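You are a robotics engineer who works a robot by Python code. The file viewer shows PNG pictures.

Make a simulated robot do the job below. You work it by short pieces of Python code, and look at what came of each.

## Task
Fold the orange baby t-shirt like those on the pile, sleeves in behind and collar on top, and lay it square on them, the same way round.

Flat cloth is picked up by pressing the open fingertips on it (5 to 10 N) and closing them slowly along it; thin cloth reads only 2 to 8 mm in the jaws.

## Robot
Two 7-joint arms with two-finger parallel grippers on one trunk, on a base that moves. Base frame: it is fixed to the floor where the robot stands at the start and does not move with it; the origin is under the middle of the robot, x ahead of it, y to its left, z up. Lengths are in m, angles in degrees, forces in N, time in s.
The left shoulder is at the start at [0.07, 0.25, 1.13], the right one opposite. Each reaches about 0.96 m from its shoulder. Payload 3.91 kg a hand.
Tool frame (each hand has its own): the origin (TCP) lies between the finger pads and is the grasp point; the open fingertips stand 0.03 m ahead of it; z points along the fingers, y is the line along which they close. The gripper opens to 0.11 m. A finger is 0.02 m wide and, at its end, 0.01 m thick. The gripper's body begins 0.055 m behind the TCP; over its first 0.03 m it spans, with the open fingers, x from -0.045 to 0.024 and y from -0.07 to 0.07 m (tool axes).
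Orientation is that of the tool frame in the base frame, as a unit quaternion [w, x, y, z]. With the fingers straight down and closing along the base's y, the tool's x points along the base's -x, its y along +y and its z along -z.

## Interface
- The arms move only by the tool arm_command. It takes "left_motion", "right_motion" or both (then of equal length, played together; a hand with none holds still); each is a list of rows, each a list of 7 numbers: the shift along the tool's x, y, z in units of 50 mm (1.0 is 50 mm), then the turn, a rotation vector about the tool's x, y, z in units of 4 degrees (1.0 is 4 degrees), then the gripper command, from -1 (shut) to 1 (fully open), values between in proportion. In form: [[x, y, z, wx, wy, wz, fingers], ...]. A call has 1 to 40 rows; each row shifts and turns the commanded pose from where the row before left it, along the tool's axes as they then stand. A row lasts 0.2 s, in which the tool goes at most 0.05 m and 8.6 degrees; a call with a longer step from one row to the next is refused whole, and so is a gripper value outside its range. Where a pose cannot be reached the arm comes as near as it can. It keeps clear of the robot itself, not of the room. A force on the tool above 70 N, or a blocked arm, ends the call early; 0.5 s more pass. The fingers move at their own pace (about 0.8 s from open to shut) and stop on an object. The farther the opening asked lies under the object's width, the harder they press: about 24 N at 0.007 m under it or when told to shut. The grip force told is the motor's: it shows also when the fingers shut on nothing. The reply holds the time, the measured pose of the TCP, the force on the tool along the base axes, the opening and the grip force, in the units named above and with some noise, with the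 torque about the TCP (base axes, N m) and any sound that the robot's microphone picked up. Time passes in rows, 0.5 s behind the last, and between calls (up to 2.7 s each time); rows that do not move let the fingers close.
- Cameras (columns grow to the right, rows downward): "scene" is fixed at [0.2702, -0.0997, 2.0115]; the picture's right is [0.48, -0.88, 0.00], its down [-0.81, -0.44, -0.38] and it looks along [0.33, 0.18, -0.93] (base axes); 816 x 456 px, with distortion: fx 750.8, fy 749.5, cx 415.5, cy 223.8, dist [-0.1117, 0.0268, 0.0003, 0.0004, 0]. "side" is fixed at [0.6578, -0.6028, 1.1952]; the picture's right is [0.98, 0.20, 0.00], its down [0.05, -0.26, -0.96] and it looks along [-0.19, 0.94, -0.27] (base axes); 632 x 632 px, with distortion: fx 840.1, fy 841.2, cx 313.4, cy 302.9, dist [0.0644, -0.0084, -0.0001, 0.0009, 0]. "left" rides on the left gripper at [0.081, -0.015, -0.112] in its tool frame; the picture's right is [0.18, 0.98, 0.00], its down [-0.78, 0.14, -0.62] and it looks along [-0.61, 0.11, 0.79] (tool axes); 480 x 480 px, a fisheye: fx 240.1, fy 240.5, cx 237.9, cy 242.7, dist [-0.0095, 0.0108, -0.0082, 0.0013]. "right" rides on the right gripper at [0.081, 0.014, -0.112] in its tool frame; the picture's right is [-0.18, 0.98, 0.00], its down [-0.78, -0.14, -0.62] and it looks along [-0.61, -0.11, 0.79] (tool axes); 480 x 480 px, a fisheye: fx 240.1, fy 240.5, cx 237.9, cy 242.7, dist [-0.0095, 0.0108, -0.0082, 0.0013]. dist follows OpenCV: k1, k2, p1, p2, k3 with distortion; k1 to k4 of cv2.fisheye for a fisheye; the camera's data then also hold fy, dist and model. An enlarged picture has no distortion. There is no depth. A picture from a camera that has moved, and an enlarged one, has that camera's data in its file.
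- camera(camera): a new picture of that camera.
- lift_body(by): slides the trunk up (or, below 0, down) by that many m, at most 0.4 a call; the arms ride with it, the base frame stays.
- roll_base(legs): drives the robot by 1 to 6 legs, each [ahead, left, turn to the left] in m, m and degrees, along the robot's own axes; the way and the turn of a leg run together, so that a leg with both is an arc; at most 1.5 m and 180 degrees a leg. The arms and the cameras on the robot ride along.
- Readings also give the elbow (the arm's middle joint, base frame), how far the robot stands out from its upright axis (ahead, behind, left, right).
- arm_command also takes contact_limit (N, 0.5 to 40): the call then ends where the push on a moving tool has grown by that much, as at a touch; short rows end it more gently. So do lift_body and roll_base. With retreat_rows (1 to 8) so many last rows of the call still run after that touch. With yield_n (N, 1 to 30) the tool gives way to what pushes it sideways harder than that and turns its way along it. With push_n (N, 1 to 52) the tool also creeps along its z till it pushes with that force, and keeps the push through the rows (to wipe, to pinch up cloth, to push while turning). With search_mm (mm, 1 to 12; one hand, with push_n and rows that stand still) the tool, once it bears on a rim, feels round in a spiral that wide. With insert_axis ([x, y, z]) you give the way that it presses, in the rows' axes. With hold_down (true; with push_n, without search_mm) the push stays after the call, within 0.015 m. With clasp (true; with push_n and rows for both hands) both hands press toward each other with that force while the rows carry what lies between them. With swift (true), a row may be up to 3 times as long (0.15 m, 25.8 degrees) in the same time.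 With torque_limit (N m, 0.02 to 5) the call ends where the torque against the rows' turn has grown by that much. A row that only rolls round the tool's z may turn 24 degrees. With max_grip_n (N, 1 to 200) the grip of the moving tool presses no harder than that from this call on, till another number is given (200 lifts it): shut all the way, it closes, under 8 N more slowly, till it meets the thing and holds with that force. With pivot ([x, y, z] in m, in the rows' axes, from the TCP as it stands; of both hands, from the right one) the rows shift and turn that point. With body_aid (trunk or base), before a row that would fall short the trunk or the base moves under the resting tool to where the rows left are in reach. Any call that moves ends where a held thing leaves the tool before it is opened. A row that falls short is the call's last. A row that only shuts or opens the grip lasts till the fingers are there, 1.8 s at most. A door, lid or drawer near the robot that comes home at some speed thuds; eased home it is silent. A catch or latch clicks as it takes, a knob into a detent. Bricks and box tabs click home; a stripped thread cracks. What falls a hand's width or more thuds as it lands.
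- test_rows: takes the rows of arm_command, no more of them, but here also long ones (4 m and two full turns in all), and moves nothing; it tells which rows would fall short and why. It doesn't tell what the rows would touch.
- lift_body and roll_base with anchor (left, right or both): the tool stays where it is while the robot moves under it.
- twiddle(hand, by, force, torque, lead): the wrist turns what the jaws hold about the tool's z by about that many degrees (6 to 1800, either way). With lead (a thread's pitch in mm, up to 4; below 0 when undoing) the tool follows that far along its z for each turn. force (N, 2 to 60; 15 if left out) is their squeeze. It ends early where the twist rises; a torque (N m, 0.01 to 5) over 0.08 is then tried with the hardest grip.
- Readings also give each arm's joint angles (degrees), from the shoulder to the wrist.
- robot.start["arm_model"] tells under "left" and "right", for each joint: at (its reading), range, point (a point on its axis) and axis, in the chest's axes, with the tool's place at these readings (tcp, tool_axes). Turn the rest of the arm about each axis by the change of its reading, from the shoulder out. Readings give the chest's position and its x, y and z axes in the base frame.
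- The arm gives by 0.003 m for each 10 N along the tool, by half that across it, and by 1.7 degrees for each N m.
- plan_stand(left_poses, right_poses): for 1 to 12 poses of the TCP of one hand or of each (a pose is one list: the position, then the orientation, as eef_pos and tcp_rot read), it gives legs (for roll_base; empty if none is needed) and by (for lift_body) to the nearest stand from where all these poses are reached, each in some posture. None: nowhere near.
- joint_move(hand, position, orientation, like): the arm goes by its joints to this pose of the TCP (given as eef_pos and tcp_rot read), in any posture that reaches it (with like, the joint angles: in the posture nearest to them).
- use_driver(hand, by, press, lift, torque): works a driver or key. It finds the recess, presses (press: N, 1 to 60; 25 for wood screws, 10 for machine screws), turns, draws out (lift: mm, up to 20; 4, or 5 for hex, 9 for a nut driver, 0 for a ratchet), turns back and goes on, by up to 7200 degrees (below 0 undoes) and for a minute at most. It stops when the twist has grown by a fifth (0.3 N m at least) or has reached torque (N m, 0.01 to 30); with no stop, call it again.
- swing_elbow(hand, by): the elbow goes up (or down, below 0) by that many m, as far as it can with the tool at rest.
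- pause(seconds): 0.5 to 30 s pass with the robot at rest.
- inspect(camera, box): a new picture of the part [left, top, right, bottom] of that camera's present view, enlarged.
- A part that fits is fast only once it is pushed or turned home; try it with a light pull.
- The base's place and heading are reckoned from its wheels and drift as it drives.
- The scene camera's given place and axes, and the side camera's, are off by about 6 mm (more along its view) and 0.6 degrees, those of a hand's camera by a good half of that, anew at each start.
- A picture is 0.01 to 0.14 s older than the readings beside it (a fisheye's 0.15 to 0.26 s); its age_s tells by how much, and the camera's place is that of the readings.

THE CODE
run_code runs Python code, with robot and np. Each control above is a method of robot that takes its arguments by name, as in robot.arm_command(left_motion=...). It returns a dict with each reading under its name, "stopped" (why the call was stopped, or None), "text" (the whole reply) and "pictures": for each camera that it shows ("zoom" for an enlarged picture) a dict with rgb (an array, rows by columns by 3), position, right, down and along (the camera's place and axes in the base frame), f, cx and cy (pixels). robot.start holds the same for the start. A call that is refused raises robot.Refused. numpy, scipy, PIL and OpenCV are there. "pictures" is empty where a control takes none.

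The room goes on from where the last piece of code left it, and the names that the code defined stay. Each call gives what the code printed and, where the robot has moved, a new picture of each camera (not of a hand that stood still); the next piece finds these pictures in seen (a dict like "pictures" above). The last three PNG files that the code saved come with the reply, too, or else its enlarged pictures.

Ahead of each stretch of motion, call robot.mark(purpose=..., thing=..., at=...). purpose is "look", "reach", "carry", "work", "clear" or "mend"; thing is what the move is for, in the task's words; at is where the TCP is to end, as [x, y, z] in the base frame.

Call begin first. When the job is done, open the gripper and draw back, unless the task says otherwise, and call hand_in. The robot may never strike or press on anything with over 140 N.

Request:
begin()

```text
The code runs in /workdir/runs/start0.
clock: 0.0
left_eef_pos: [0.4968, 0.2981, 1.0731]
left_tcp_rot: [-0.001, -0.002, 1.0, -0.003]
left_wrist_force: [0.0, 0.0, 0.0]
left_ft_torque: [0.0, 0.0, 0.0]
left_width: 0.1099
left_gripper_force: 0.1
left_joint angles: [110.7, 60.6, -93.7, 115.3, 105.6, -98.2, 55.8]
left_elbow: [0.27, 0.5889, 1.2049]
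right_eef_pos: [0.3991, -0.1322, 1.0574]
right_tcp_rot: [-0.003, -0.003, 1.0, -0.001]
right_wrist_force: [0.0, 0.0, 0.0]
right_ft_torque: [0.0, 0.0, 0.0]
right_width: 0.1099
right_gripper_force: 0.1
right_joint angles: [101.0, 41.2, -80.1, 129.4, -72.5, 97.8, -90.3]
right_elbow: [0.378, -0.499, 1.1929]
trunk travel left (down, up): [-0.565, 0.375]
robot x, y, heading: [0.0016, -0.0003, 0.0]
stands out: [0.55, 0.29, 0.66, 0.58]
chest position: [0.0038, 0.0004, 1.1298]
chest axes: [[1.0, 0.0, -0.0034], [0.0, 1.0, -0.0005], [0.0034, 0.0005, 1.0]]
at 0 s; pictures: scene, right, left, side
```

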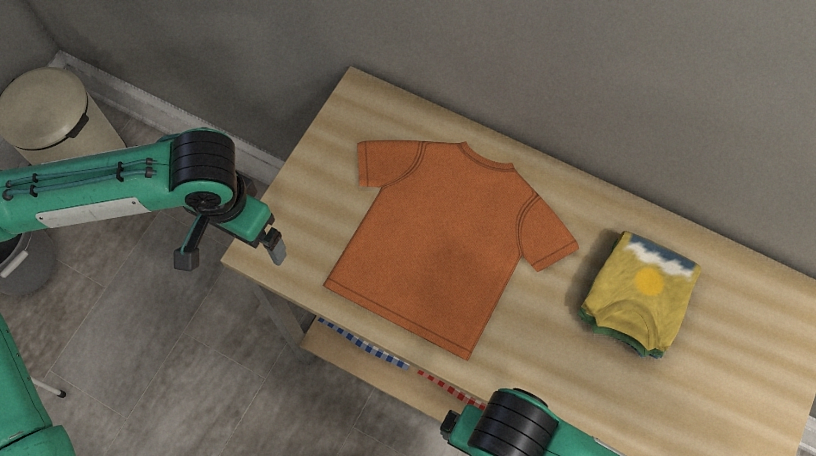

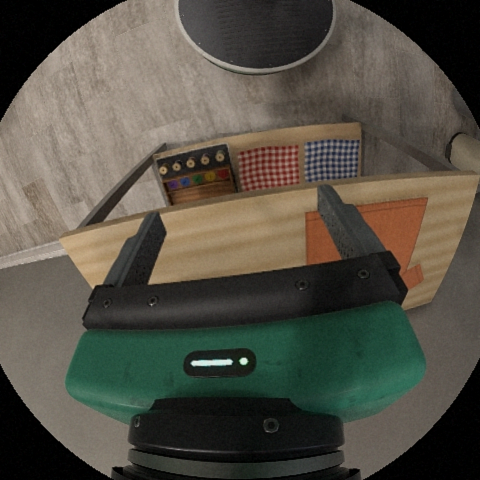

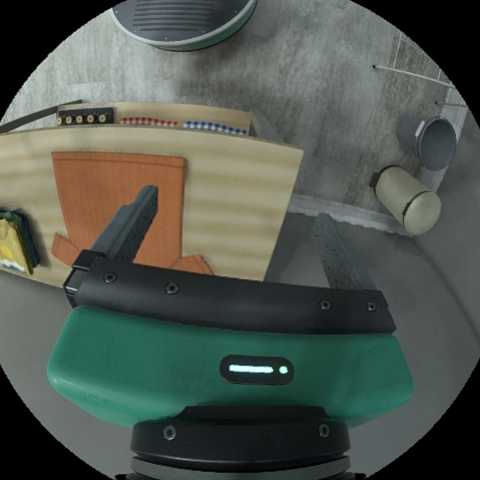

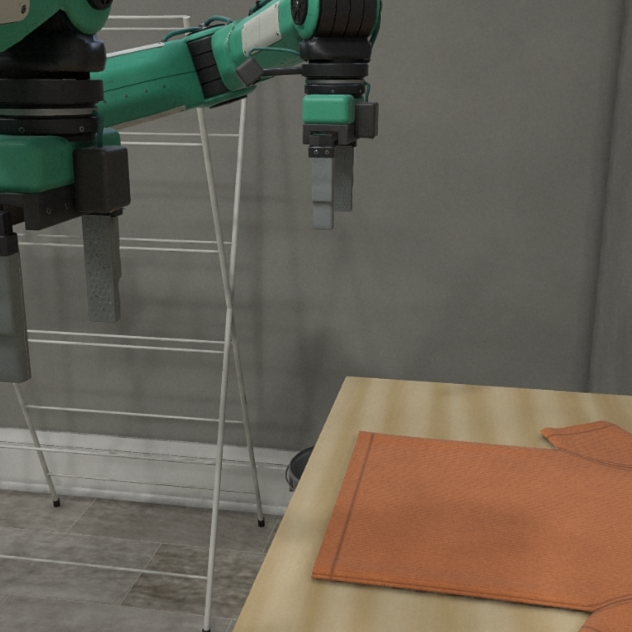

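```python
import numpy as np, cv2
from PIL import Image
print(robot.start.keys())
for k,v in robot.start['pictures'].items():
    print(k,{a:(b if a!='rgb' else b.shape) for a,b in v.items()})
r=robot.inspect(camera='scene',box=[560,210,720,370])
print(r['text'])
z=r['pictures']['zoom']; print({a:(b if a!='rgb' else b.shape) for a,b in z.items()})
zp=z
r=robot.inspect(camera='scene',box=[310,110,590,370])
zs=r['pictures']['zoom']; print({a:(b if a!='rgb' else b.shape) for a,b in zs.items()})
```

```text
dict_keys(['stopped', 'text', 'clock', 'left_eef_pos', 'left_tcp_rot', 'left_wrist_force', 'left_ft_torque', 'left_width', 'left_gripper_force', 'left_joint angles', 'left_elbow', 'right_eef_pos', 'right_tcp_rot', 'right_wrist_force', 'right_ft_torque', 'right_width', 'right_gripper_force', 'right_joint angles', 'right_elbow', 'trunk travel left (down, up)', 'robot x, y, heading', 'stands out', 'chest position', 'chest axes', 'pictures', 'arm_model'])
scene {'position': array([ 0.2702, -0.0997,  2.0115]), 'right': array([ 0.4798, -0.8774,  0.    ]), 'down': array([-0.8126, -0.4444, -0.377 ]), 'along': array([ 0.3308,  0.1809, -0.9262]), 'f': 750.8, 'cx': 415.5, 'cy': 223.8, 'fy': 749.5, 'dist': array([-0.1117,  0.0268,  0.0003,  0.0004,  0.    ]), 'model': 'radial', 'age_s': 0.043, 'rgb': (456, 816, 3)}
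right {'position': array([ 0.3176, -0.1185,  1.17  ]), 'right': array([ 0.1691,  0.9856, -0.0026]), 'down': array([ 0.7799, -0.1322,  0.6119]), 'along': array([ 0.6026, -0.1055, -0.791 ]), 'f': 240.1, 'cx': 237.9, 'cy': 242.7, 'fy': 240.5, 'dist': array([-0.0095,  0.0108, -0.0082,  0.0013]), 'model': 'fisheye', 'age_s': 0.208, 'rgb': (480, 480, 3)}
left {'position': array([0.4162, 0.2832, 1.1847]), 'right': array([-0.1831,  0.9831, -0.0081]), 'down': array([0.7756, 0.1495, 0.6133]), 'along': array([ 0.6041,  0.106 , -0.7898]), 'f': 240.1, 'cx': 237.9, 'cy': 242.7, 'fy': 240.5, 'dist': array([-0.0095,  0.0108, -0.0082,  0.0013]), 'model': 'fisheye', 'age_s': 0.232, 'rgb': (480, 480, 3)}
side {'position': array([ 0.6578, -0.6028,  1.1952]), 'right': array([0.9803, 0.1977, 0.    ]), 'down': array([ 0.053 , -0.2626, -0.9634]), 'along': array([-0.1905,  0.9444, -0.2679]), 'f': 840.1, 'cx': 313.4, 'cy': 302.9, 'fy': 841.2, 'dist': array([ 0.0644, -0.0084, -0.0001,  0.0009,  0.    ]), 'model': 'radial', 'age_s': 0.04, 'rgb': (632, 632, 3)}
2.76 times; it has an f, cx and cy of its own
{'position': array([ 0.2702, -0.0997,  2.0115]), 'right': array([ 0.4798, -0.8774,  0.    ]), 'down': array([-0.8126, -0.4444, -0.377 ]), 'along': array([ 0.3308,  0.1809, -0.9262]), 'f': 2075.1, 'cx': -222.8, 'cy': 38.9, 'age_s': 0.043, 'rgb': (453, 816, 3)}
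{'position': array([ 0.2702, -0.0997,  2.0115]), 'right': array([ 0.4798, -0.8774,  0.    ]), 'down': array([-0.8126, -0.4444, -0.377 ]), 'along': array([ 0.3308,  0.1809, -0.9262]), 'f': 1292.7, 'cx': 347.7, 'cy': 197.9, 'age_s': 0.043, 'rgb': (453, 816, 3)}
at 0 s; pictures: 002_zoom.png, 003_zoom.png
```

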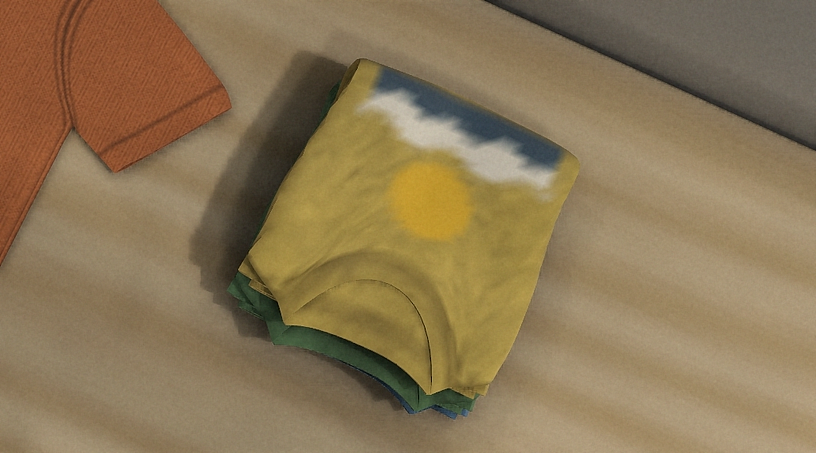

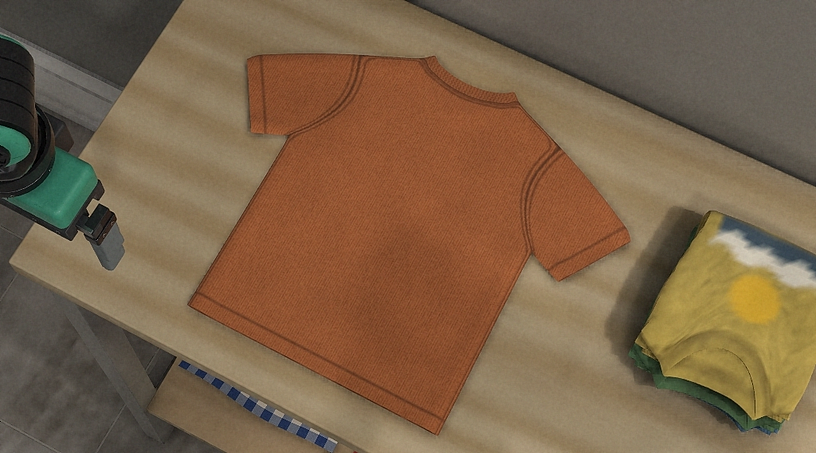

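```python
def ray(c,u,v):
    if 'dist' in c and c.get('model')=='radial':
        K=np.array([[c['f'],0,c['cx']],[0,c['fy'],c['cy']],[0,0,1.]])
        p=cv2.undistortPoints(np.array([[[u,v]]],float),K,np.array(c['dist']))[0,0]
    elif c.get('model')=='fisheye':
        K=np.array([[c['f'],0,c['cx']],[0,c['fy'],c['cy']],[0,0,1.]])
        p=cv2.fisheye.undistortPoints(np.array([[[u,v]]],float),K,np.array(c['dist']))[0,0]
    else:
        p=np.array([(u-c['cx'])/c['f'],(v-c['cy'])/c['f']])
    d=p[0]*np.array(c['right'])+p[1]*np.array(c['down'])+np.array(c['along'])
    return np.array(c['position']),d/np.linalg.norm(d)
def onz(c,u,v,z):
    o,d=ray(c,u,v); return o+d*(z-o[2])/d[2]
def tri(*obs):
    A=np.zeros((3,3));b=np.zeros(3);R=[]
    for c,u,v in obs:
        o,d=ray(c,u,v);M=np.eye(3)-np.outer(d,d);A+=M;b+=M@o;R.append((o,M))
    p=np.linalg.solve(A,b)
    return p,[round(float(np.linalg.norm(M@(p-o))),4) for o,M in R]
def proj(c,P):
    P=np.atleast_2d(np.array(P,float))-np.array(c['position'])
    X=np.stack([P@np.array(c['right']),P@np.array(c['down']),P@np.array(c['along'])],1)
    if c.get('model')=='radial':
        K=np.array([[c['f'],0,c['cx']],[0,c['fy'],c['cy']],[0,0,1.]])
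        return cv2.projectPoints(X,np.zeros(3),np.zeros(3),K,np.array(c['dist']))[0][:,0]
    if c.get('model')=='fisheye':
        r=np.hypot(X[:,0],X[:,1]);th=np.arctan2(r,X[:,2]);k=c['dist']
        td=th*(1+k[0]*th**2+k[1]*th**4+k[2]*th**6+k[3]*th**8)
        return np.stack([c['cx']+c['f']*td*X[:,0]/r,c['cy']+c['fy']*td*X[:,1]/r],1)
    return np.stack([c['cx']+c['f']*X[:,0]/X[:,2],c['cy']+c['f']*X[:,1]/X[:,2]],1)
def ortho(c,z,xr=(0.40,1.05),yr=(-0.55,0.45),s=1000,grid=True,name=None):
    # picture: up=+x, left=+y
    H=int(round((xr[1]-xr[0])*s));W=int(round((yr[1]-yr[0])*s))
    xs=xr[1]-(np.arange(H)+.5)/s; ys=yr[1]-(np.arange(W)+.5)/s
    X,Y=np.meshgrid(xs,ys,indexing='ij')
    uv=proj(c,np.stack([X.ravel(),Y.ravel(),np.full(X.size,z)],1)).astype(np.float32)
    im=cv2.remap(np.ascontiguousarray(c['rgb']),uv[:,0].reshape(H,W),uv[:,1].reshape(H,W),cv2.INTER_CUBIC)
    if grid:
        ov=im.copy()
        for x in np.arange(np.ceil(xr[0]*20)/20,xr[1],0.05):
            r=int((xr[1]-x)*s);cv2.line(ov,(0,r),(W,r),(255,255,255),1);cv2.putText(im,'%.2f'%x,(2,r-2),0,0.4,(0,255,255),1);cv2.putText(ov,'%.2f'%x,(2,r-2),0,0.4,(0,255,255),1)
        for y in np.arange(np.ceil(yr[0]*20)/20,yr[1],0.05):
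            q=int((yr[1]-y)*s);cv2.line(ov,(q,0),(q,H),(255,255,255),1);cv2.putText(im,'%.2f'%y,(q+2,12),0,0.4,(0,255,255),1);cv2.putText(ov,'%.2f'%y,(q+2,12),0,0.4,(0,255,255),1)
        im=cv2.addWeighted(im,0.75,ov,0.25,0)
    if name: Image.fromarray(im).save(name)
    return im
np.set_printoptions(precision=4,suppress=True)
P=robot.start['pictures'];sc=P['scene'];sd=P['side']
print('hemL',tri((sc,323.5,285),(sd,359,431)),tri((sc,323.5,285),(sd,359,431),(P['left'],185,158),(P['right'],427,198)))
print('hemR',tri((sc,468.5,360.5),(sd,312,577)),tri((sc,468.5,360.5),(sd,312,577),(P['left'],52,152),(P['right'],305,212)))
print('table corner',tri((sc,221,261),(sd,346,376)),tri((sc,221,261),(sd,346,376),(P['left'],304,150)))
print('sleeveL',tri((sc,360.5,187),(sd,542,432)))
r=robot.inspect(camera='left',box=[0,180,80,290]); zl=r['pictures']['zoom']
r=robot.inspect(camera='side',box=[290,380,632,632]); zsd=r['pictures']['zoom']
```

```text
hemL (array([0.5339, 0.2169, 0.8209]), [0.0083, 0.0083]) (array([0.5352, 0.2194, 0.824 ]), [0.0113, 0.0065, 0.0069, 0.0061])
hemR (array([ 0.5371, -0.0521,  0.8198]), [0.0086, 0.0086]) (array([ 0.5395, -0.0474,  0.821 ]), [0.013, 0.0052, 0.0085, 0.008])
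table corner (array([0.4891, 0.3954, 0.8139]), [0.0102, 0.0102]) (array([0.4912, 0.3987, 0.8135]), [0.013, 0.0075, 0.0057])
sleeveL (array([0.7218, 0.2527, 0.8205]), [0.0106, 0.0106])
at 0 s; pictures: 004_zoom.png, 005_zoom.png
```

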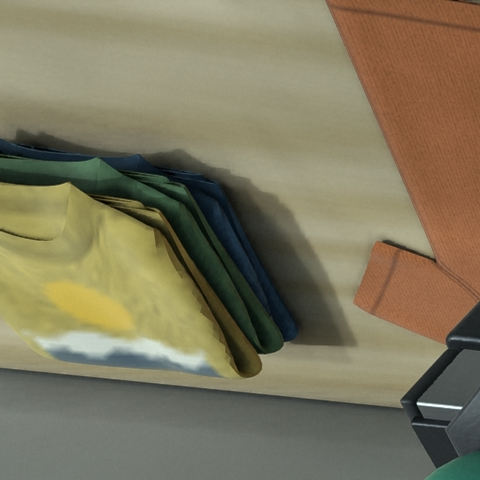

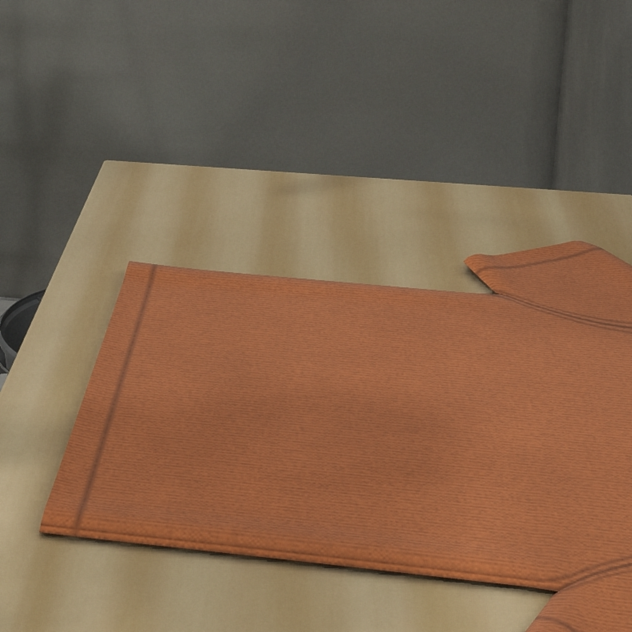

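```python
ZT=0.817
r=robot.inspect(camera='scene',box=[200,60,816,440]); zw=r['pictures']['zoom']
a=ortho(zs,0.821,xr=(0.45,0.98),yr=(-0.22,0.40),s=1500,name='o1.png')
# pile corners
print('pile far-left',tri((zp,358,59),(zl,253,377)))
print('collar pt left',tri((zp,286,324),(zl,70,183)))
print('near left',tri((zp,239,267),(zl,160,212)))
print('green collar',tri((zp,273,344),(zl,98,158)))
print('sun',tri((zp,430,201),(zl,88,306)))
b=ortho(zp,0.87,xr=(0.60,0.95),yr=(-0.48,-0.13),s=2000,name='o2.png')
c=ortho(sc,0.817,xr=(0.4,1.05),yr=(-0.7,0.45),s=900,name='o3.png')
```

```text
pile far-left (array([ 0.8366, -0.1778,  0.8824]), [0.0117, 0.0117])
collar pt left (array([ 0.6729, -0.2073,  0.8744]), [0.0111, 0.0111])
near left (array([ 0.6907, -0.1709,  0.8707]), [0.01, 0.01])
green collar (array([ 0.6655, -0.2075,  0.8548]), [0.0112, 0.0112])
sun (array([ 0.7739, -0.2487,  0.8851]), [0.0108, 0.0108])
at 0 s; pictures: o1.png, o2.png, o3.png
```

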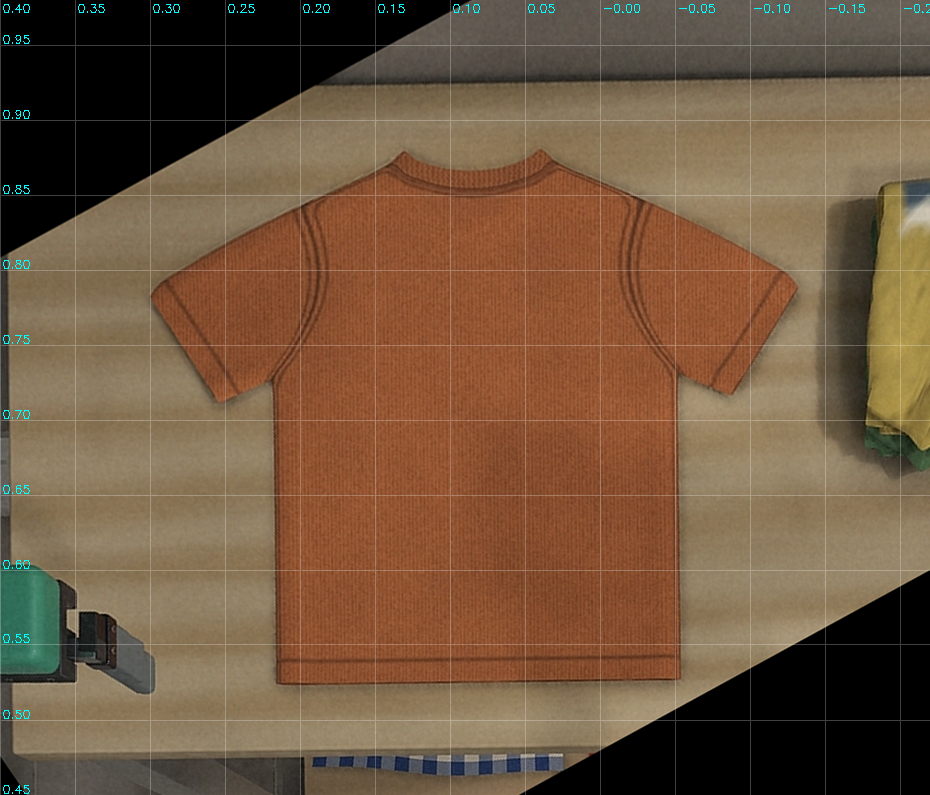

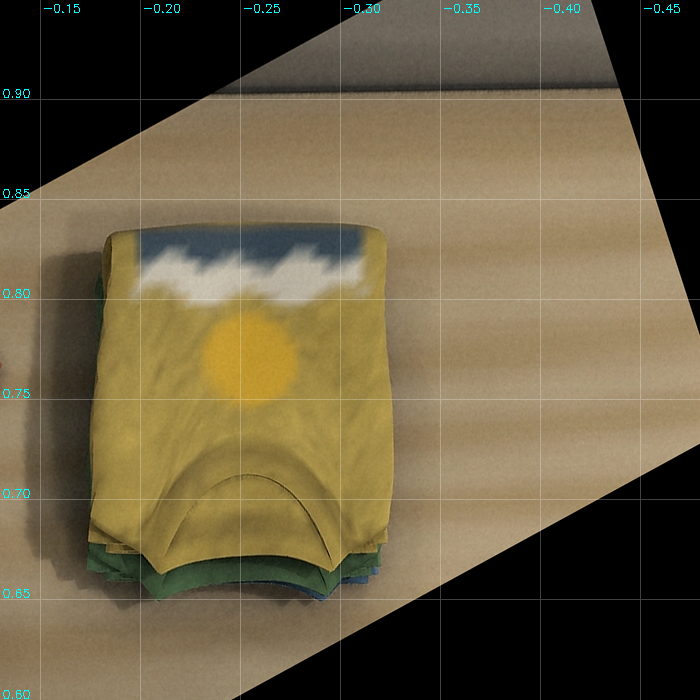

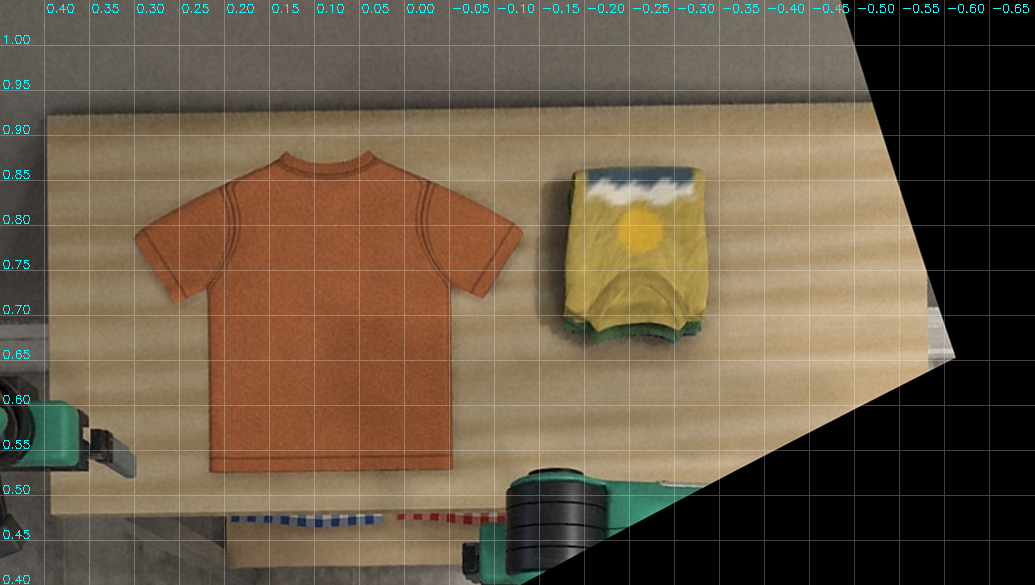

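```python
import json
for h in ('left','right'):
    m=robot.start['arm_model'][h]
    print(h,m if not isinstance(m,dict) else {k:v for k,v in m.items()})
zl2=robot.inspect(camera='left',box=[30,130,220,320])['pictures']['zoom']
zr2=robot.inspect(camera='right',box=[290,150,480,340])['pictures']['zoom']
zl3=robot.inspect(camera='left',box=[160,120,330,290])['pictures']['zoom']
for z in (zl2,zr2,zl3): print({a:(b if a!='rgb' else b.shape) for a,b in z.items()})
```

```text
left {'at': [110.74, 60.62, -93.67, 115.31, 105.6, -98.25, 55.77], 'range': [[-66.0, 170.0], [-23.0, 147.0], [-147.0, 147.0], [2.0, 144.0], [-164.0, 164.0], [-115.0, 115.0], [-172.0, 172.0]], 'point': [[0.0661, 0.1738, 0.0007], [0.0661, 0.2494, 0.0007], [0.1211, 0.354, 0.0218], [0.2661, 0.5881, 0.076], [0.3477, 0.5032, 0.0993], [0.4883, 0.2981, 0.1374], [0.4886, 0.2977, 0.0824]], 'axis': [[0.0, -1.0, -0.0005], [-0.3573, -0.0005, 0.934], [-0.4582, -0.8713, -0.1758], [0.3046, 0.0319, -0.9519], [-0.559, 0.8152, -0.1516], [-0.8247, -0.5656, -0.0003], [-0.0049, 0.0066, 1.0]], 'slides': [False, False, False, False, False, False, False], 'tcp': [0.4893, 0.2968, -0.0526], 'tool_axes': [[-1.0, -0.0036, -0.0049], [-0.0036, 1.0, -0.0066], [0.0049, -0.0066, -1.0]]}
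right {'at': [100.99, 41.18, -80.12, 129.41, -72.48, 97.76, -90.29], 'range': [[-66.0, 170.0], [-23.0, 147.0], [-147.0, 147.0], [2.0, 144.0], [-164.0, 164.0], [-115.0, 115.0], [-172.0, 172.0]], 'point': [[0.0661, -0.175, 0.0005], [0.0661, -0.2506, 0.0004], [0.1547, -0.3296, 0.0179], [0.3735, -0.4992, 0.0646], [0.3922, -0.3826, 0.0866], [0.3915, -0.1333, 0.1205], [0.3916, -0.1333, 0.0655]], 'axis': [[0.0, -1.0, -0.0005], [0.194, 0.0005, -0.981], [0.7383, -0.6585, 0.1457], [-0.3019, -0.1296, 0.9445], [-0.0029, 0.9908, 0.135], [-1.0, -0.0027, -0.0012], [0.0012, 0.0001, -1.0]], 'slides': [False, False, False, False, False, False, False], 'tcp': [0.3918, -0.1333, -0.0695], 'tool_axes': [[-1.0, -0.0078, -0.0012], [-0.0078, 1.0, 0.0001], [0.0012, 0.0001, -1.0]]}
{'position': array([0.4162, 0.2832, 1.1847]), 'right': array([-0.1831,  0.9831, -0.0081]), 'down': array([0.7756, 0.1495, 0.6133]), 'along': array([ 0.6041,  0.106 , -0.7898]), 'f': 379.5, 'cx': 508.3, 'cy': 289.3, 'age_s': 0.232, 'rgb': (480, 480, 3)}
{'position': array([ 0.3176, -0.1185,  1.17  ]), 'right': array([ 0.1691,  0.9856, -0.0026]), 'down': array([ 0.7799, -0.1322,  0.6119]), 'along': array([ 0.6026, -0.1055, -0.791 ]), 'f': 304.1, 'cx': -67.2, 'cy': 233.5, 'age_s': 0.208, 'rgb': (480, 480, 3)}
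{'position': array([0.4162, 0.2832, 1.1847]), 'right': array([-0.1831,  0.9831, -0.0081]), 'down': array([0.7756, 0.1495, 0.6133]), 'along': array([ 0.6041,  0.106 , -0.7898]), 'f': 585.7, 'cx': 217.7, 'cy': 352.6, 'age_s': 0.232, 'rgb': (480, 480, 3)}
at 0 s; pictures: 007_zoom.png, 008_zoom.png, 009_zoom.png
```

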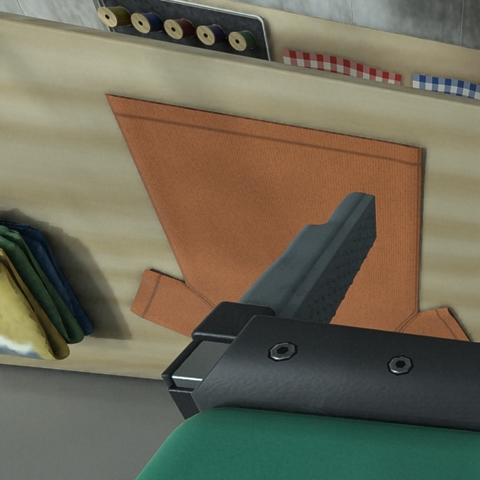

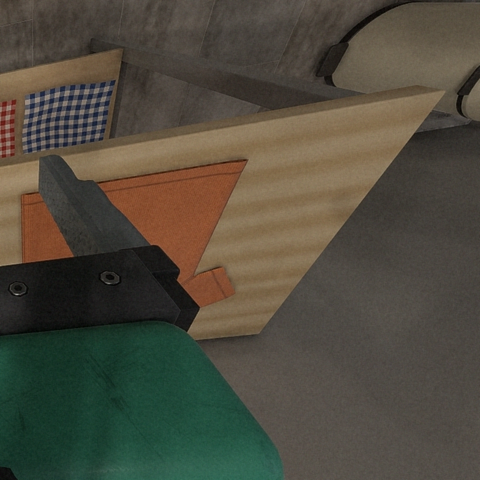

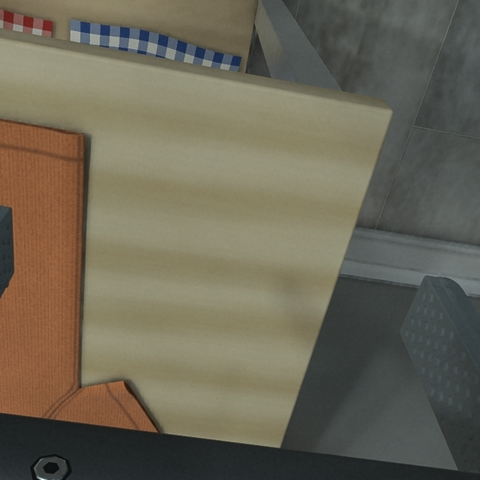

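```python
from scipy.optimize import least_squares
from scipy.spatial.transform import Rotation as Rot
def corr(c,d):
    c=dict(c); R=Rot.from_rotvec(d[3:6]).as_matrix()
    c['position']=np.array(c['position'])+d[:3]
    for k in('right','down','along'): c[k]=R@np.array(c[k])
    return c
obs={
 'hemL':[('sc',zs,188,304.5),('sd',zsd,129,262),('l',zl2,420,148),('r',zr2,247,160)],
 'hemR':[('sc',zs,437.5,434.5),('sd',zsd,39.5,531),('l',zl2,106,94),('r',zr2,22,195)],
 'pitL':[('sc',zs,287,136),('sd',zsd,497,293),('l',zl3,80,387),('r',zr2,194,275)],
 'pitR':[('sc',zs,531,254),('sd',zsd,557,590),('l',zl,438,262)],
 'slLlo':[('sc',zs,250,132),('sd',zsd,464,261),('l',zl3,124,380),('r',zr2,223,265)],
 'slRlo':[('sc',zs,556,282),('l',zl,378,240)],
 'slRhi':[('sc',zs,630,240),('l',zl,353,303)],
 'slLhi':[('sc',zs,247,60),('sd',zsd,578,241),('r',zr2,235,293)],
 'tabNL':[('sc',zs,9,263),('sd',zsd,105,160),('l',zl3,392,111),('r',zr2,445,92)],
 'tabFL':[('sc',sc,351,66),('r',zr2,259,334)],
 'tabNR':[('r',P['right'],60,238)],
 'pileFL':[('sc',zp,358,59),('l',zl,253,377)],
 'pileCL':[('sc',zp,286,324),('l',zl,70,183)],
 'greenCL':[('sc',zp,273,344),('l',zl,98,158)],
 'sun':[('sc',zp,430,201),('l',zl,88,306)],
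}
del obs['tabNR']
names=list(obs);cams=['sc','sd','l','r']
X0=np.concatenate([np.zeros(24)]+[tri(*[(c,u,v) for _,c,u,v in obs[n]])[0] for n in names]+[[0.82]])
def res(X):
    out=[]
    for i,k in enumerate(cams):
        s=1 if i<2 else 0.6
        out+=list(X[6*i:6*i+3]/(0.005*s+(0.001 if i>1 else 0)))+list(X[6*i+3:6*i+6]/np.radians(0.45*s))
    for j,n in enumerate(names):
        p=X[24+3*j:27+3*j]
        for k,c,u,v in obs[n]:
            i=cams.index(k)
            out+=list((proj(corr(c,X[6*i:6*i+6]),p)[0]-[u,v])/(2.0 if j<10 else 4))
        if j<8: out.append((p[2]-X[-1]-0.004)/0.001)
        elif j<10: out.append((p[2]-X[-1])/0.001)
    return np.array(out)
S=least_squares(res,X0);X=S.x
print(S.cost,X[-1])
CC={k:X[6*i:6*i+6] for i,k in enumerate(cams)}
for k in cams: print(k,CC[k][:3],np.degrees(CC[k][3:]))
for j,n in enumerate(names): print(n,X[24+3*j:27+3*j])
cov=np.linalg.inv(S.jac.T@S.jac);print(np.sqrt(np.diag(cov))[24:30])
```

```text
9.724246982713485 0.820185458818911
sc [0.0025 0.0018 0.0021] [ 0.2793 -0.4969  0.1262]
sd [-0.0003  0.0036  0.0021] [0.0571 0.0184 0.3633]
l [-0.003   0.0007 -0.0037] [ 0.1742  0.2397 -0.1032]
r [ 0.0016 -0.0042  0.001 ] [-0.08    0.0016 -0.2256]
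hemL [0.5366 0.223  0.8248]
hemR [ 0.5406 -0.0447  0.8236]
pitL [0.7401 0.2291 0.8236]
pitR [ 0.7448 -0.0431  0.8238]
slLlo [0.7243 0.2645 0.8246]
slRlo [ 0.7293 -0.0788  0.8245]
slRhi [ 0.8028 -0.1242  0.8245]
slLhi [0.7929 0.3095 0.8245]
tabNL [0.4915 0.401  0.8198]
tabFL [0.9367 0.4095 0.8203]
pileFL [ 0.8446 -0.1757  0.8762]
pileCL [ 0.6777 -0.2031  0.8707]
greenCL [ 0.6703 -0.203   0.8513]
sun [ 0.7801 -0.2459  0.8803]
[0.0031 0.0035 0.004  0.0029 0.0029 0.0039]
at 0 s; pictures: none, as the robot has not moved
```

```python
ZT=0.820
def SC(c): return corr(c,CC['sc'])
def SD(c): return corr(c,CC['sd'])
a=ortho(SC(zs),0.824,xr=(0.45,0.98),yr=(-0.22,0.40),s=1500,name='o1.png')
b=ortho(SC(zp),0.875,xr=(0.60,0.95),yr=(-0.48,-0.13),s=2000,name='o2.png')
for n,(u,v) in dict(colL=(433,56),colR=(514,93),neckL=(421,58),neckR=(521,103),shL=(358,55),shR=(560,149),slLtop=(257,55),slRtop=(626,228)).items():
    print(n,onz(SC(zs),u,v,0.824))
# base extent from the hand cameras
print(onz(P['right'],258,72,0.3),onz(P['right'],258,72,0.2),onz(P['left'],185,51,0.3),onz(P['left'],185,51,0.2))
```

```text
colL [0.8931 0.1414 0.824 ]
colR [0.8948 0.0482 0.824 ]
neckL [0.8849 0.1513 0.824 ]
neckR [0.8879 0.0368 0.824 ]
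shL [0.8564 0.2108 0.824 ]
shR [ 0.8599 -0.0206  0.824 ]
slLtop [0.8055 0.3033 0.824 ]
slRtop [ 0.8133 -0.1144  0.824 ]
[ 0.2813 -0.0463  0.3   ] [ 0.2771 -0.0381  0.2   ] [0.3174 0.0746 0.3   ] [0.3062 0.051  0.2   ]
at 0 s; pictures: o1.png, o2.png
```

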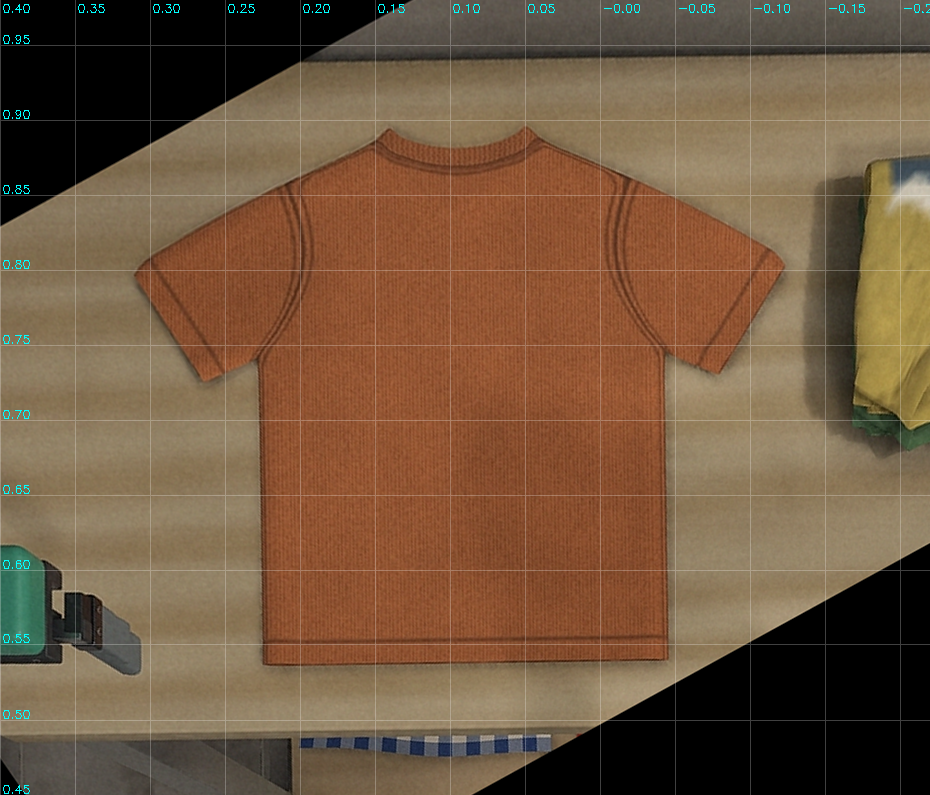

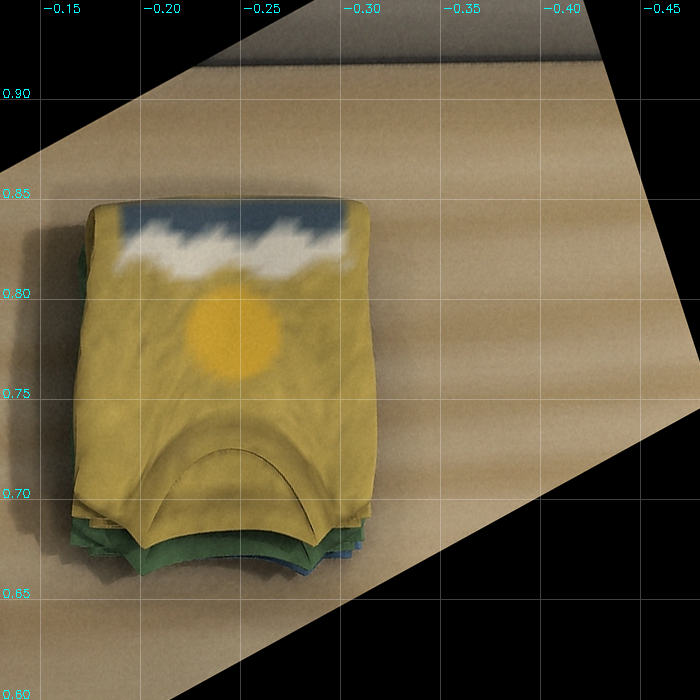

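```python
Lc=corr(P['left'],CC['l'])
print('skirting foot',onz(Lc,300,207,0),onz(Lc,372,214,0), onz(SC(sc),200,175,0), onz(corr(zl3,CC['l']),352,228,0),onz(corr(zl3,CC['l']),478,245,0))
print('skirting top', tri((corr(zl3,CC['l']),340,274),(SC(sc),270,163)))
R0=Rot.from_matrix(np.diag([-1.,1,-1]))
def Rq(q): return Rot.from_quat([q[1],q[2],q[3],q[0]])
def ori(rx=0,ry=0,yaw=0):
    # yaw about the vertical first, then lean: rx>0 fingers point to +y, ry>0 fingers point to +x
    return Rot.from_euler('x',rx,degrees=True)*Rot.from_euler('y',-ry,degrees=True)*Rot.from_euler('z',yaw,degrees=True)*R0
def tcp(tip,R): return np.array(tip,float)-0.03*R.apply([0,0,1])
def g(w): return float(np.clip(w/0.055-1,-1,1))
ST=dict(robot.start)
def upd(r):
    for k,v in r.items():
        if k not in('pictures',): ST[k]=v
    return r
def cur(h): return np.array(ST[h+'_eef_pos'],float),Rq(ST[h+'_tcp_rot'])
def tipnow(h):
    p,R=cur(h); return p+0.03*R.apply([0,0,1])
def rows(h,path,start=None):
    p,R=start or cur(h); out=[]
    for tip,Rn,w in path:
        q=tcp(tip,Rn)
        out.append([float(v) for v in R.inv().apply(q-p)/0.05]+[float(v) for v in np.degrees((R.inv()*Rn).as_rotvec())/4]+[g(w)])
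        p,R=q,Rn
    return out
def yc(x): return 0.0892+(x-0.538)*0.0158
def sidefold(sg,x,d,lean,n=14,hf=0.75,zend=0.016,half=0.075,extra=0.005,yaw=0):
    r=d-half; out=[]
    for i in range(1,n+1):
        t=i/n; th=np.pi*t
        y=yc(x)+sg*(half+r*np.cos(th)+extra*t)
        z=ZT+0.004+(zend-0.004)*t+max(hf*r,0.02)*np.sin(th)
        out.append(([x,y,z],ori(rx=sg*lean*t,yaw=yaw),0))
    return out
def tst(sg,dx,dy,dz,lf=35,ln=45):
    far,near=('left','right') if sg>0 else ('right','left')
    pa={far:[([0.78,yc(.78)+sg*0.18,ZT+.05],ori(),.034),([0.78,yc(.78)+sg*0.164,ZT],ori(),.034)]+sidefold(sg,0.78,0.164,lf,6),
        near:[([0.558,yc(.558)+sg*0.115,ZT+.05],ori(),.034),([0.558,yc(.558)+sg*0.1,ZT],ori(),.034)]+sidefold(sg,0.558,0.098,ln,6)}
    sh=np.array([dx,dy,dz])
    kw={h+'_motion':rows(h,[(np.array(t)-sh,R,w) for t,R,w in pa[h]]) for h in pa}
    return robot.test_rows(**kw)['text']
for dx,dy,dz in [(0.15,0.05,0),(0.15,0.05,0.1),(0.15,0.09,0.15)]:
    for sg in(1,-1): print(dx,dy,dz,sg,tst(sg,dx,dy,dz))
```

```text
skirting foot [0.9904 0.7465 0.    ] [0.9275 1.2365 0.    ] [0.8382 0.956  0.    ] [0.9171 0.67   0.    ] [0.905  0.9584 0.    ]
skirting top (array([0.7672, 0.5232, 0.544 ]), [0.0284, 0.0284])
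0.15 0.05 0 1 every row is in reach
0.15 0.05 0 -1 every row is in reach
0.15 0.05 0.1 1 every row is in reach
0.15 0.05 0.1 -1 every row is in reach
0.15 0.09 0.15 1 every row is in reach
0.15 0.09 0.15 -1 every row is in reach
at 0 s; pictures: scene, side
```

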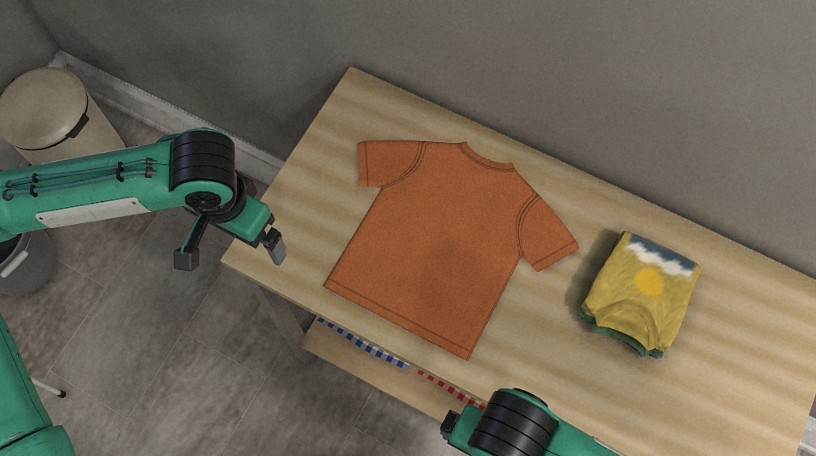

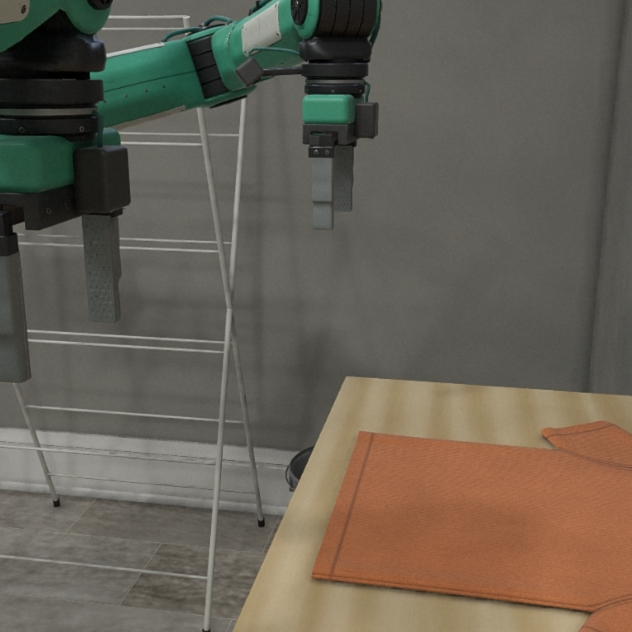

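```python
def tst2(pa,dx,dy,dz):
    sh=np.array([dx,dy,dz])
    kw={h+'_motion':rows(h,[(np.array(t)-sh,R,w) for t,R,w in pa[h]]) for h in pa}
    return robot.test_rows(**kw)['text']
for dx,dy,dz in [(0.14,0,0),(0.14,0.0,0.08),(0.14,0.04,0)]:
    print('==',dx,dy,dz)
    for sg in(1,-1): print(sg,tst(sg,dx,dy,dz,45,50))
    for yl in (-90,90):
        pa={}
        for h,s in(('left',1),('right',-1)):
            pa[h]=[([0.86,0.094+s*0.055,ZT+.06],ori(rx=-s*10,yaw=s*yl),.04),([0.86,0.094+s*0.055,ZT+.005],ori(rx=-s*10,yaw=s*yl),.04),([0.72,0.094+s*0.055,ZT+.12],ori(rx=-s*10,ry=25,yaw=s*yl),0),([0.57,0.094+s*0.055,ZT+.03],ori(rx=-s*10,ry=45,yaw=s*yl),0)]
        print('half',yl,tst2(pa,dx,dy,dz))
```

```text
== 0.14 0 0
1 every row is in reach
-1 right hand would fall short: row 8 (row 8: joint 2, 6 at its end (1 is at the shoulder); short by 0.034 m and 7.0 degrees; no clear posture reaches the last pose from here; it does with the base 0.1 m ahead and 0.0 to the left; it does with the tool turned by [30.0, 0.0, 0.0] degrees about the base axes; with body_aid the robot looks for a place from which the rows are in reach)
half -90 left hand would fall short: row 4 (row 4: joint 4 at its end (1 is at the shoulder); short by 0.044 m and 5.0 degrees; the last pose is in reach with the trunk moved by 0.05 m; with body_aid the robot looks for a place from which the rows are in reach)
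right hand would fall short: row 1, 2, 3 (row 1: joint 7 at its end (1 is at the shoulder); short by 0.129 m and 30.0 degrees; another posture of the arm reaches the last pose; with body_aid the robot looks for a place from which the rows are in reach)
half 90 left hand would fall short: row 4 (row 4: joint 4, 7 at its end (1 is at the shoulder); short by 0.044 m and 5.0 degrees; the last pose is in reach with the trunk moved by 0.05 m; with body_aid the robot looks for a place from which the rows are in reach)
== 0.14 0.0 0.08
1 every row is in reach
-1 right hand would fall short: row 7, 8 (row 7: joint 2 at its end (1 is at the shoulder); short by 0.007 m and 1.0 degrees; no clear posture reaches the last pose from here; it does with the base 0.071 m ahead and 0.071 to the left; it does with the tool turned by [21.0, -15.0, 15.0] degrees about the base axes; with body_aid the robot looks for a place from which the rows are in reach)
half -90 right hand would fall short: row 1, 2, 3 (row 1: joint 7 at its end (1 is at the shoulder); short by 0.142 m and 30.0 degrees; another posture of the arm reaches the last pose; with body_aid the robot looks for a place from which the rows are in reach)
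half 90 every row is in reach
== 0.14 0.04 0
1 every row is in reach
-1 every row is in reach
half -90 left hand would fall short: row 4 (row 4: joint 4 at its end (1 is at the shoulder); short by 0.024 m and 3.0 degrees; the last pose is in reach with the trunk moved by 0.05 m; with body_aid the robot looks for a place from which the rows are in reach)
right hand would fall short: row 1, 2, 3 (row 1: joint 7 at its end (1 is at the shoulder); short by 0.127 m and 31.0 degrees; another posture of the arm reaches the last pose; with body_aid the robot looks for a place from which the rows are in reach)
half 90 left hand would fall short: row 4 (row 4: joint 4, 7 at its end (1 is at the shoulder); short by 0.024 m and 3.0 degrees; the last pose is in reach with the trunk moved by 0.05 m; with body_aid the robot looks for a place from which the rows are in reach)
at 0 s; pictures: scene, side
```

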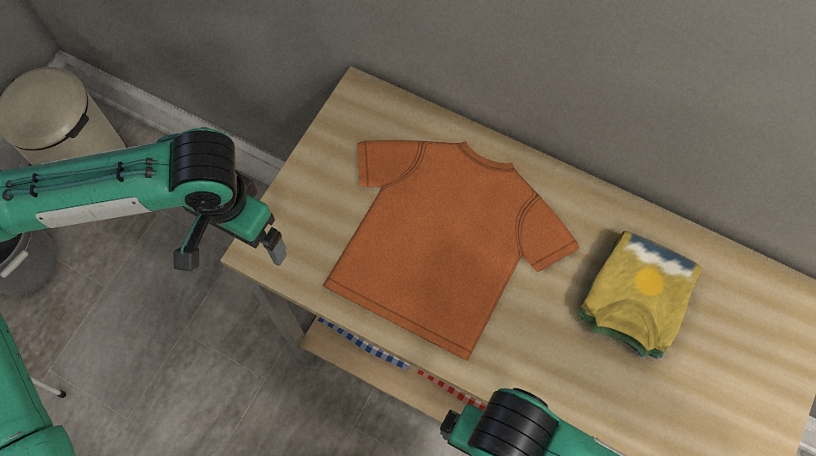

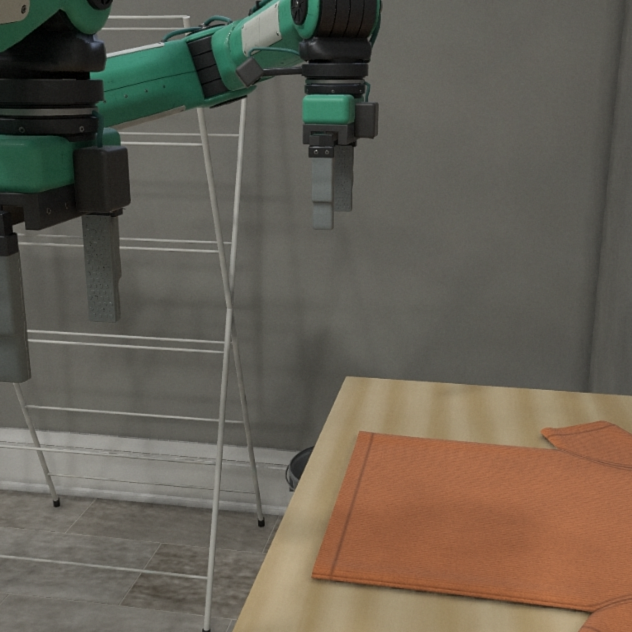

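```python
AM=robot.start['arm_model']
def fk(h,q,chest):
    m=AM[h]; R=np.eye(3); t=np.zeros(3); pts=[]
    for i in range(7):
        p=np.array(m['point'][i]); a=np.array(m['axis'][i]); a=a/np.linalg.norm(a)
        pts.append(R@p+t)
        Ri=Rot.from_rotvec(a*np.radians(q[i]-m['at'][i])).as_matrix()
        t=t+R@(p-Ri@p); R=R@Ri
    return np.array(pts)+chest, R@np.array(m['tcp'])+t+chest, Rot.from_matrix(R@np.array(m['tool_axes']).T)
def ik(h,q0,p,Rt,chest):
    m=AM[h]; lo,hi=np.array(m['range']).T
    def f(q):
        _,t,R=fk(h,q,chest)
        return np.concatenate([(t-p)*1000,np.degrees((R.inv()*Rt).as_rotvec())*3,(q-q0)*0.02])
    s=least_squares(f,np.clip(q0,lo+1e-3,hi-1e-3),bounds=(lo,hi))
    return s.x,np.linalg.norm(s.fun[:6])
def chain(h,q,chest):
    pts,t,R=fk(h,q,chest)
    segs=[(pts[1],pts[3],.06),(pts[3],pts[5],.055),(pts[5],t+R.apply([0,0,-.1]),.05),(t+R.apply([-.01,-.04,-.075]),t+R.apply([-.01,.04,-.075]),.036),(t+R.apply([.03,0,-.12]),t+R.apply([.081,0,-.115]),.025),(t+R.apply([0,0,-.05]),t+R.apply([0,0,.02]),.014)]
    return [(a+(b-a)*u,r) for a,b,r in segs for u in np.linspace(0,1,10)]
def clear(ql,qr,chest):
    A=chain('left',ql,chest);B=chain('right',qr,chest)
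    a=np.array([x for x,_ in A]);b=np.array([x for x,_ in B])
    return (np.linalg.norm(a[:,None]-b[None],axis=2)-np.array([r for _,r in A])[:,None]-np.array([r for _,r in B])[None]).min()
def sim(pa,chest,q=None,verbose=True):
    q=q or {h:np.array(ST[h+'_joint angles'],float) for h in('left','right')}
    q=dict(q);n=len(next(iter(pa.values())));out=[]
    for i in range(n):
        e={}
        for h in pa: q[h],e[h]=ik(h,q[h],tcp(pa[h][i][0],pa[h][i][1]),pa[h][i][1],chest)
        out.append((round(clear(q['left'],q['right'],chest),3),round(max(e.values()),1)))
    if verbose: print([(float(a),float(b)) for a,b in out],{h:np.round(q[h]).tolist() for h in q})
    return q
for dx,dy,dz in [(0.12,0.06,0),(0.14,0.05,0.06)]:
    print('==',dx,dy,dz); ch=np.array([dx+.004,dy,1.13+dz]); q=None
    for sg in(1,-1):
        print(sg,tst(sg,dx,dy,dz,45,50))
        far,near=('left','right') if sg>0 else ('right','left')
        pa={far:[([0.78,yc(.78)+sg*0.164,ZT],ori(),.034)]+sidefold(sg,0.78,0.164,45,4),near:[([0.558,yc(.558)+sg*0.1,ZT],ori(),.034)]+sidefold(sg,0.558,0.098,50,4)}
        q=sim(pa,ch,q)
    for yl in (0,-60,-90):
        pa={}
        for h,s in(('left',1),('right',-1)):
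            pa[h]=[([0.86,0.094+s*0.055,ZT+.005],ori(rx=-s*10,yaw=s*yl),.04),([0.72,0.094+s*0.055,ZT+.12],ori(rx=-s*10,ry=25,yaw=s*yl),0),([0.57,0.094+s*0.055,ZT+.03],ori(rx=-s*10,ry=45,yaw=s*yl),0)]
        print('half',yl); sim(pa,ch,q)
```

```text
== 0.12 0.06 0
1 every row is in reach
[(0.079, 0.0), (0.078, 0.0), (0.068, 0.0), (0.063, 0.0), (0.058, 0.0)] {'left': [89.0, -11.0, -117.0, 50.0, 84.0, -108.0, 58.0], 'right': [65.0, 33.0, -87.0, 118.0, -107.0, 41.0, -98.0]}
-1 every row is in reach
[(0.077, 0.0), (0.075, 0.0), (0.066, 0.0), (0.063, 0.0), (0.036, 0.0)] {'left': [63.0, 42.0, -85.0, 121.0, 79.0, -40.0, 73.0], 'right': [83.0, -23.0, -111.0, 30.0, -105.0, 112.0, -129.0]}
half 0
[(-0.004, 0.0), (-0.006, 0.0), (-0.013, 0.0)] {'left': [66.0, 38.0, -95.0, 142.0, 17.0, -95.0, 105.0], 'right': [68.0, 24.0, -97.0, 136.0, -161.0, 101.0, -70.0]}
half -60
[(0.009, 49.3), (0.01, 0.0), (0.0, 0.0)] {'left': [66.0, 38.0, -95.0, 142.0, 16.0, -95.0, 45.0], 'right': [85.0, 20.0, -112.0, 136.0, -153.0, 94.0, -114.0]}
half -90
[(0.059, 92.0), (0.045, 1.4), (0.034, 0.0)] {'left': [66.0, 38.0, -95.0, 142.0, 16.0, -95.0, 15.0], 'right': [110.0, 4.0, -133.0, 136.0, -145.0, 78.0, -117.0]}
== 0.14 0.05 0.06
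1 every row is in reach
[(0.079, 0.0), (0.078, 0.0), (0.068, 0.0), (0.063, 0.0), (0.066, 0.0)] {'left': [84.0, -10.0, -118.0, 52.0, 82.0, -105.0, 63.0], 'right': [61.0, 31.0, -93.0, 116.0, -116.0, 35.0, -95.0]}
-1 every row is in reach
[(0.077, 0.0), (0.075, 0.0), (0.066, 0.0), (0.063, 0.0), (0.038, 2.0)] {'left': [59.0, 43.0, -91.0, 120.0, 74.0, -34.0, 71.0], 'right': [71.0, -23.0, -91.0, 30.0, -131.0, 114.0, -129.0]}
half 0
[(-0.004, 0.0), (-0.006, 0.0), (-0.013, 0.1)] {'left': [57.0, 40.0, -100.0, 140.0, 4.0, -92.0, 106.0], 'right': [74.0, 19.0, -114.0, 132.0, -164.0, 97.0, -55.0]}
half -60
[(0.01, 42.3), (0.01, 0.0), (0.0, 0.0)] {'left': [57.0, 40.0, -100.0, 140.0, 4.0, -92.0, 46.0], 'right': [79.0, 16.0, -119.0, 132.0, -161.0, 95.0, -109.0]}
half -90
[(0.058, 80.8), (0.045, 0.0), (0.034, 0.0)] {'left': [57.0, 40.0, -100.0, 140.0, 4.0, -92.0, 16.0], 'right': [104.0, -4.0, -139.0, 132.0, -150.0, 80.0, -108.0]}
at 0 s; pictures: scene, side
```

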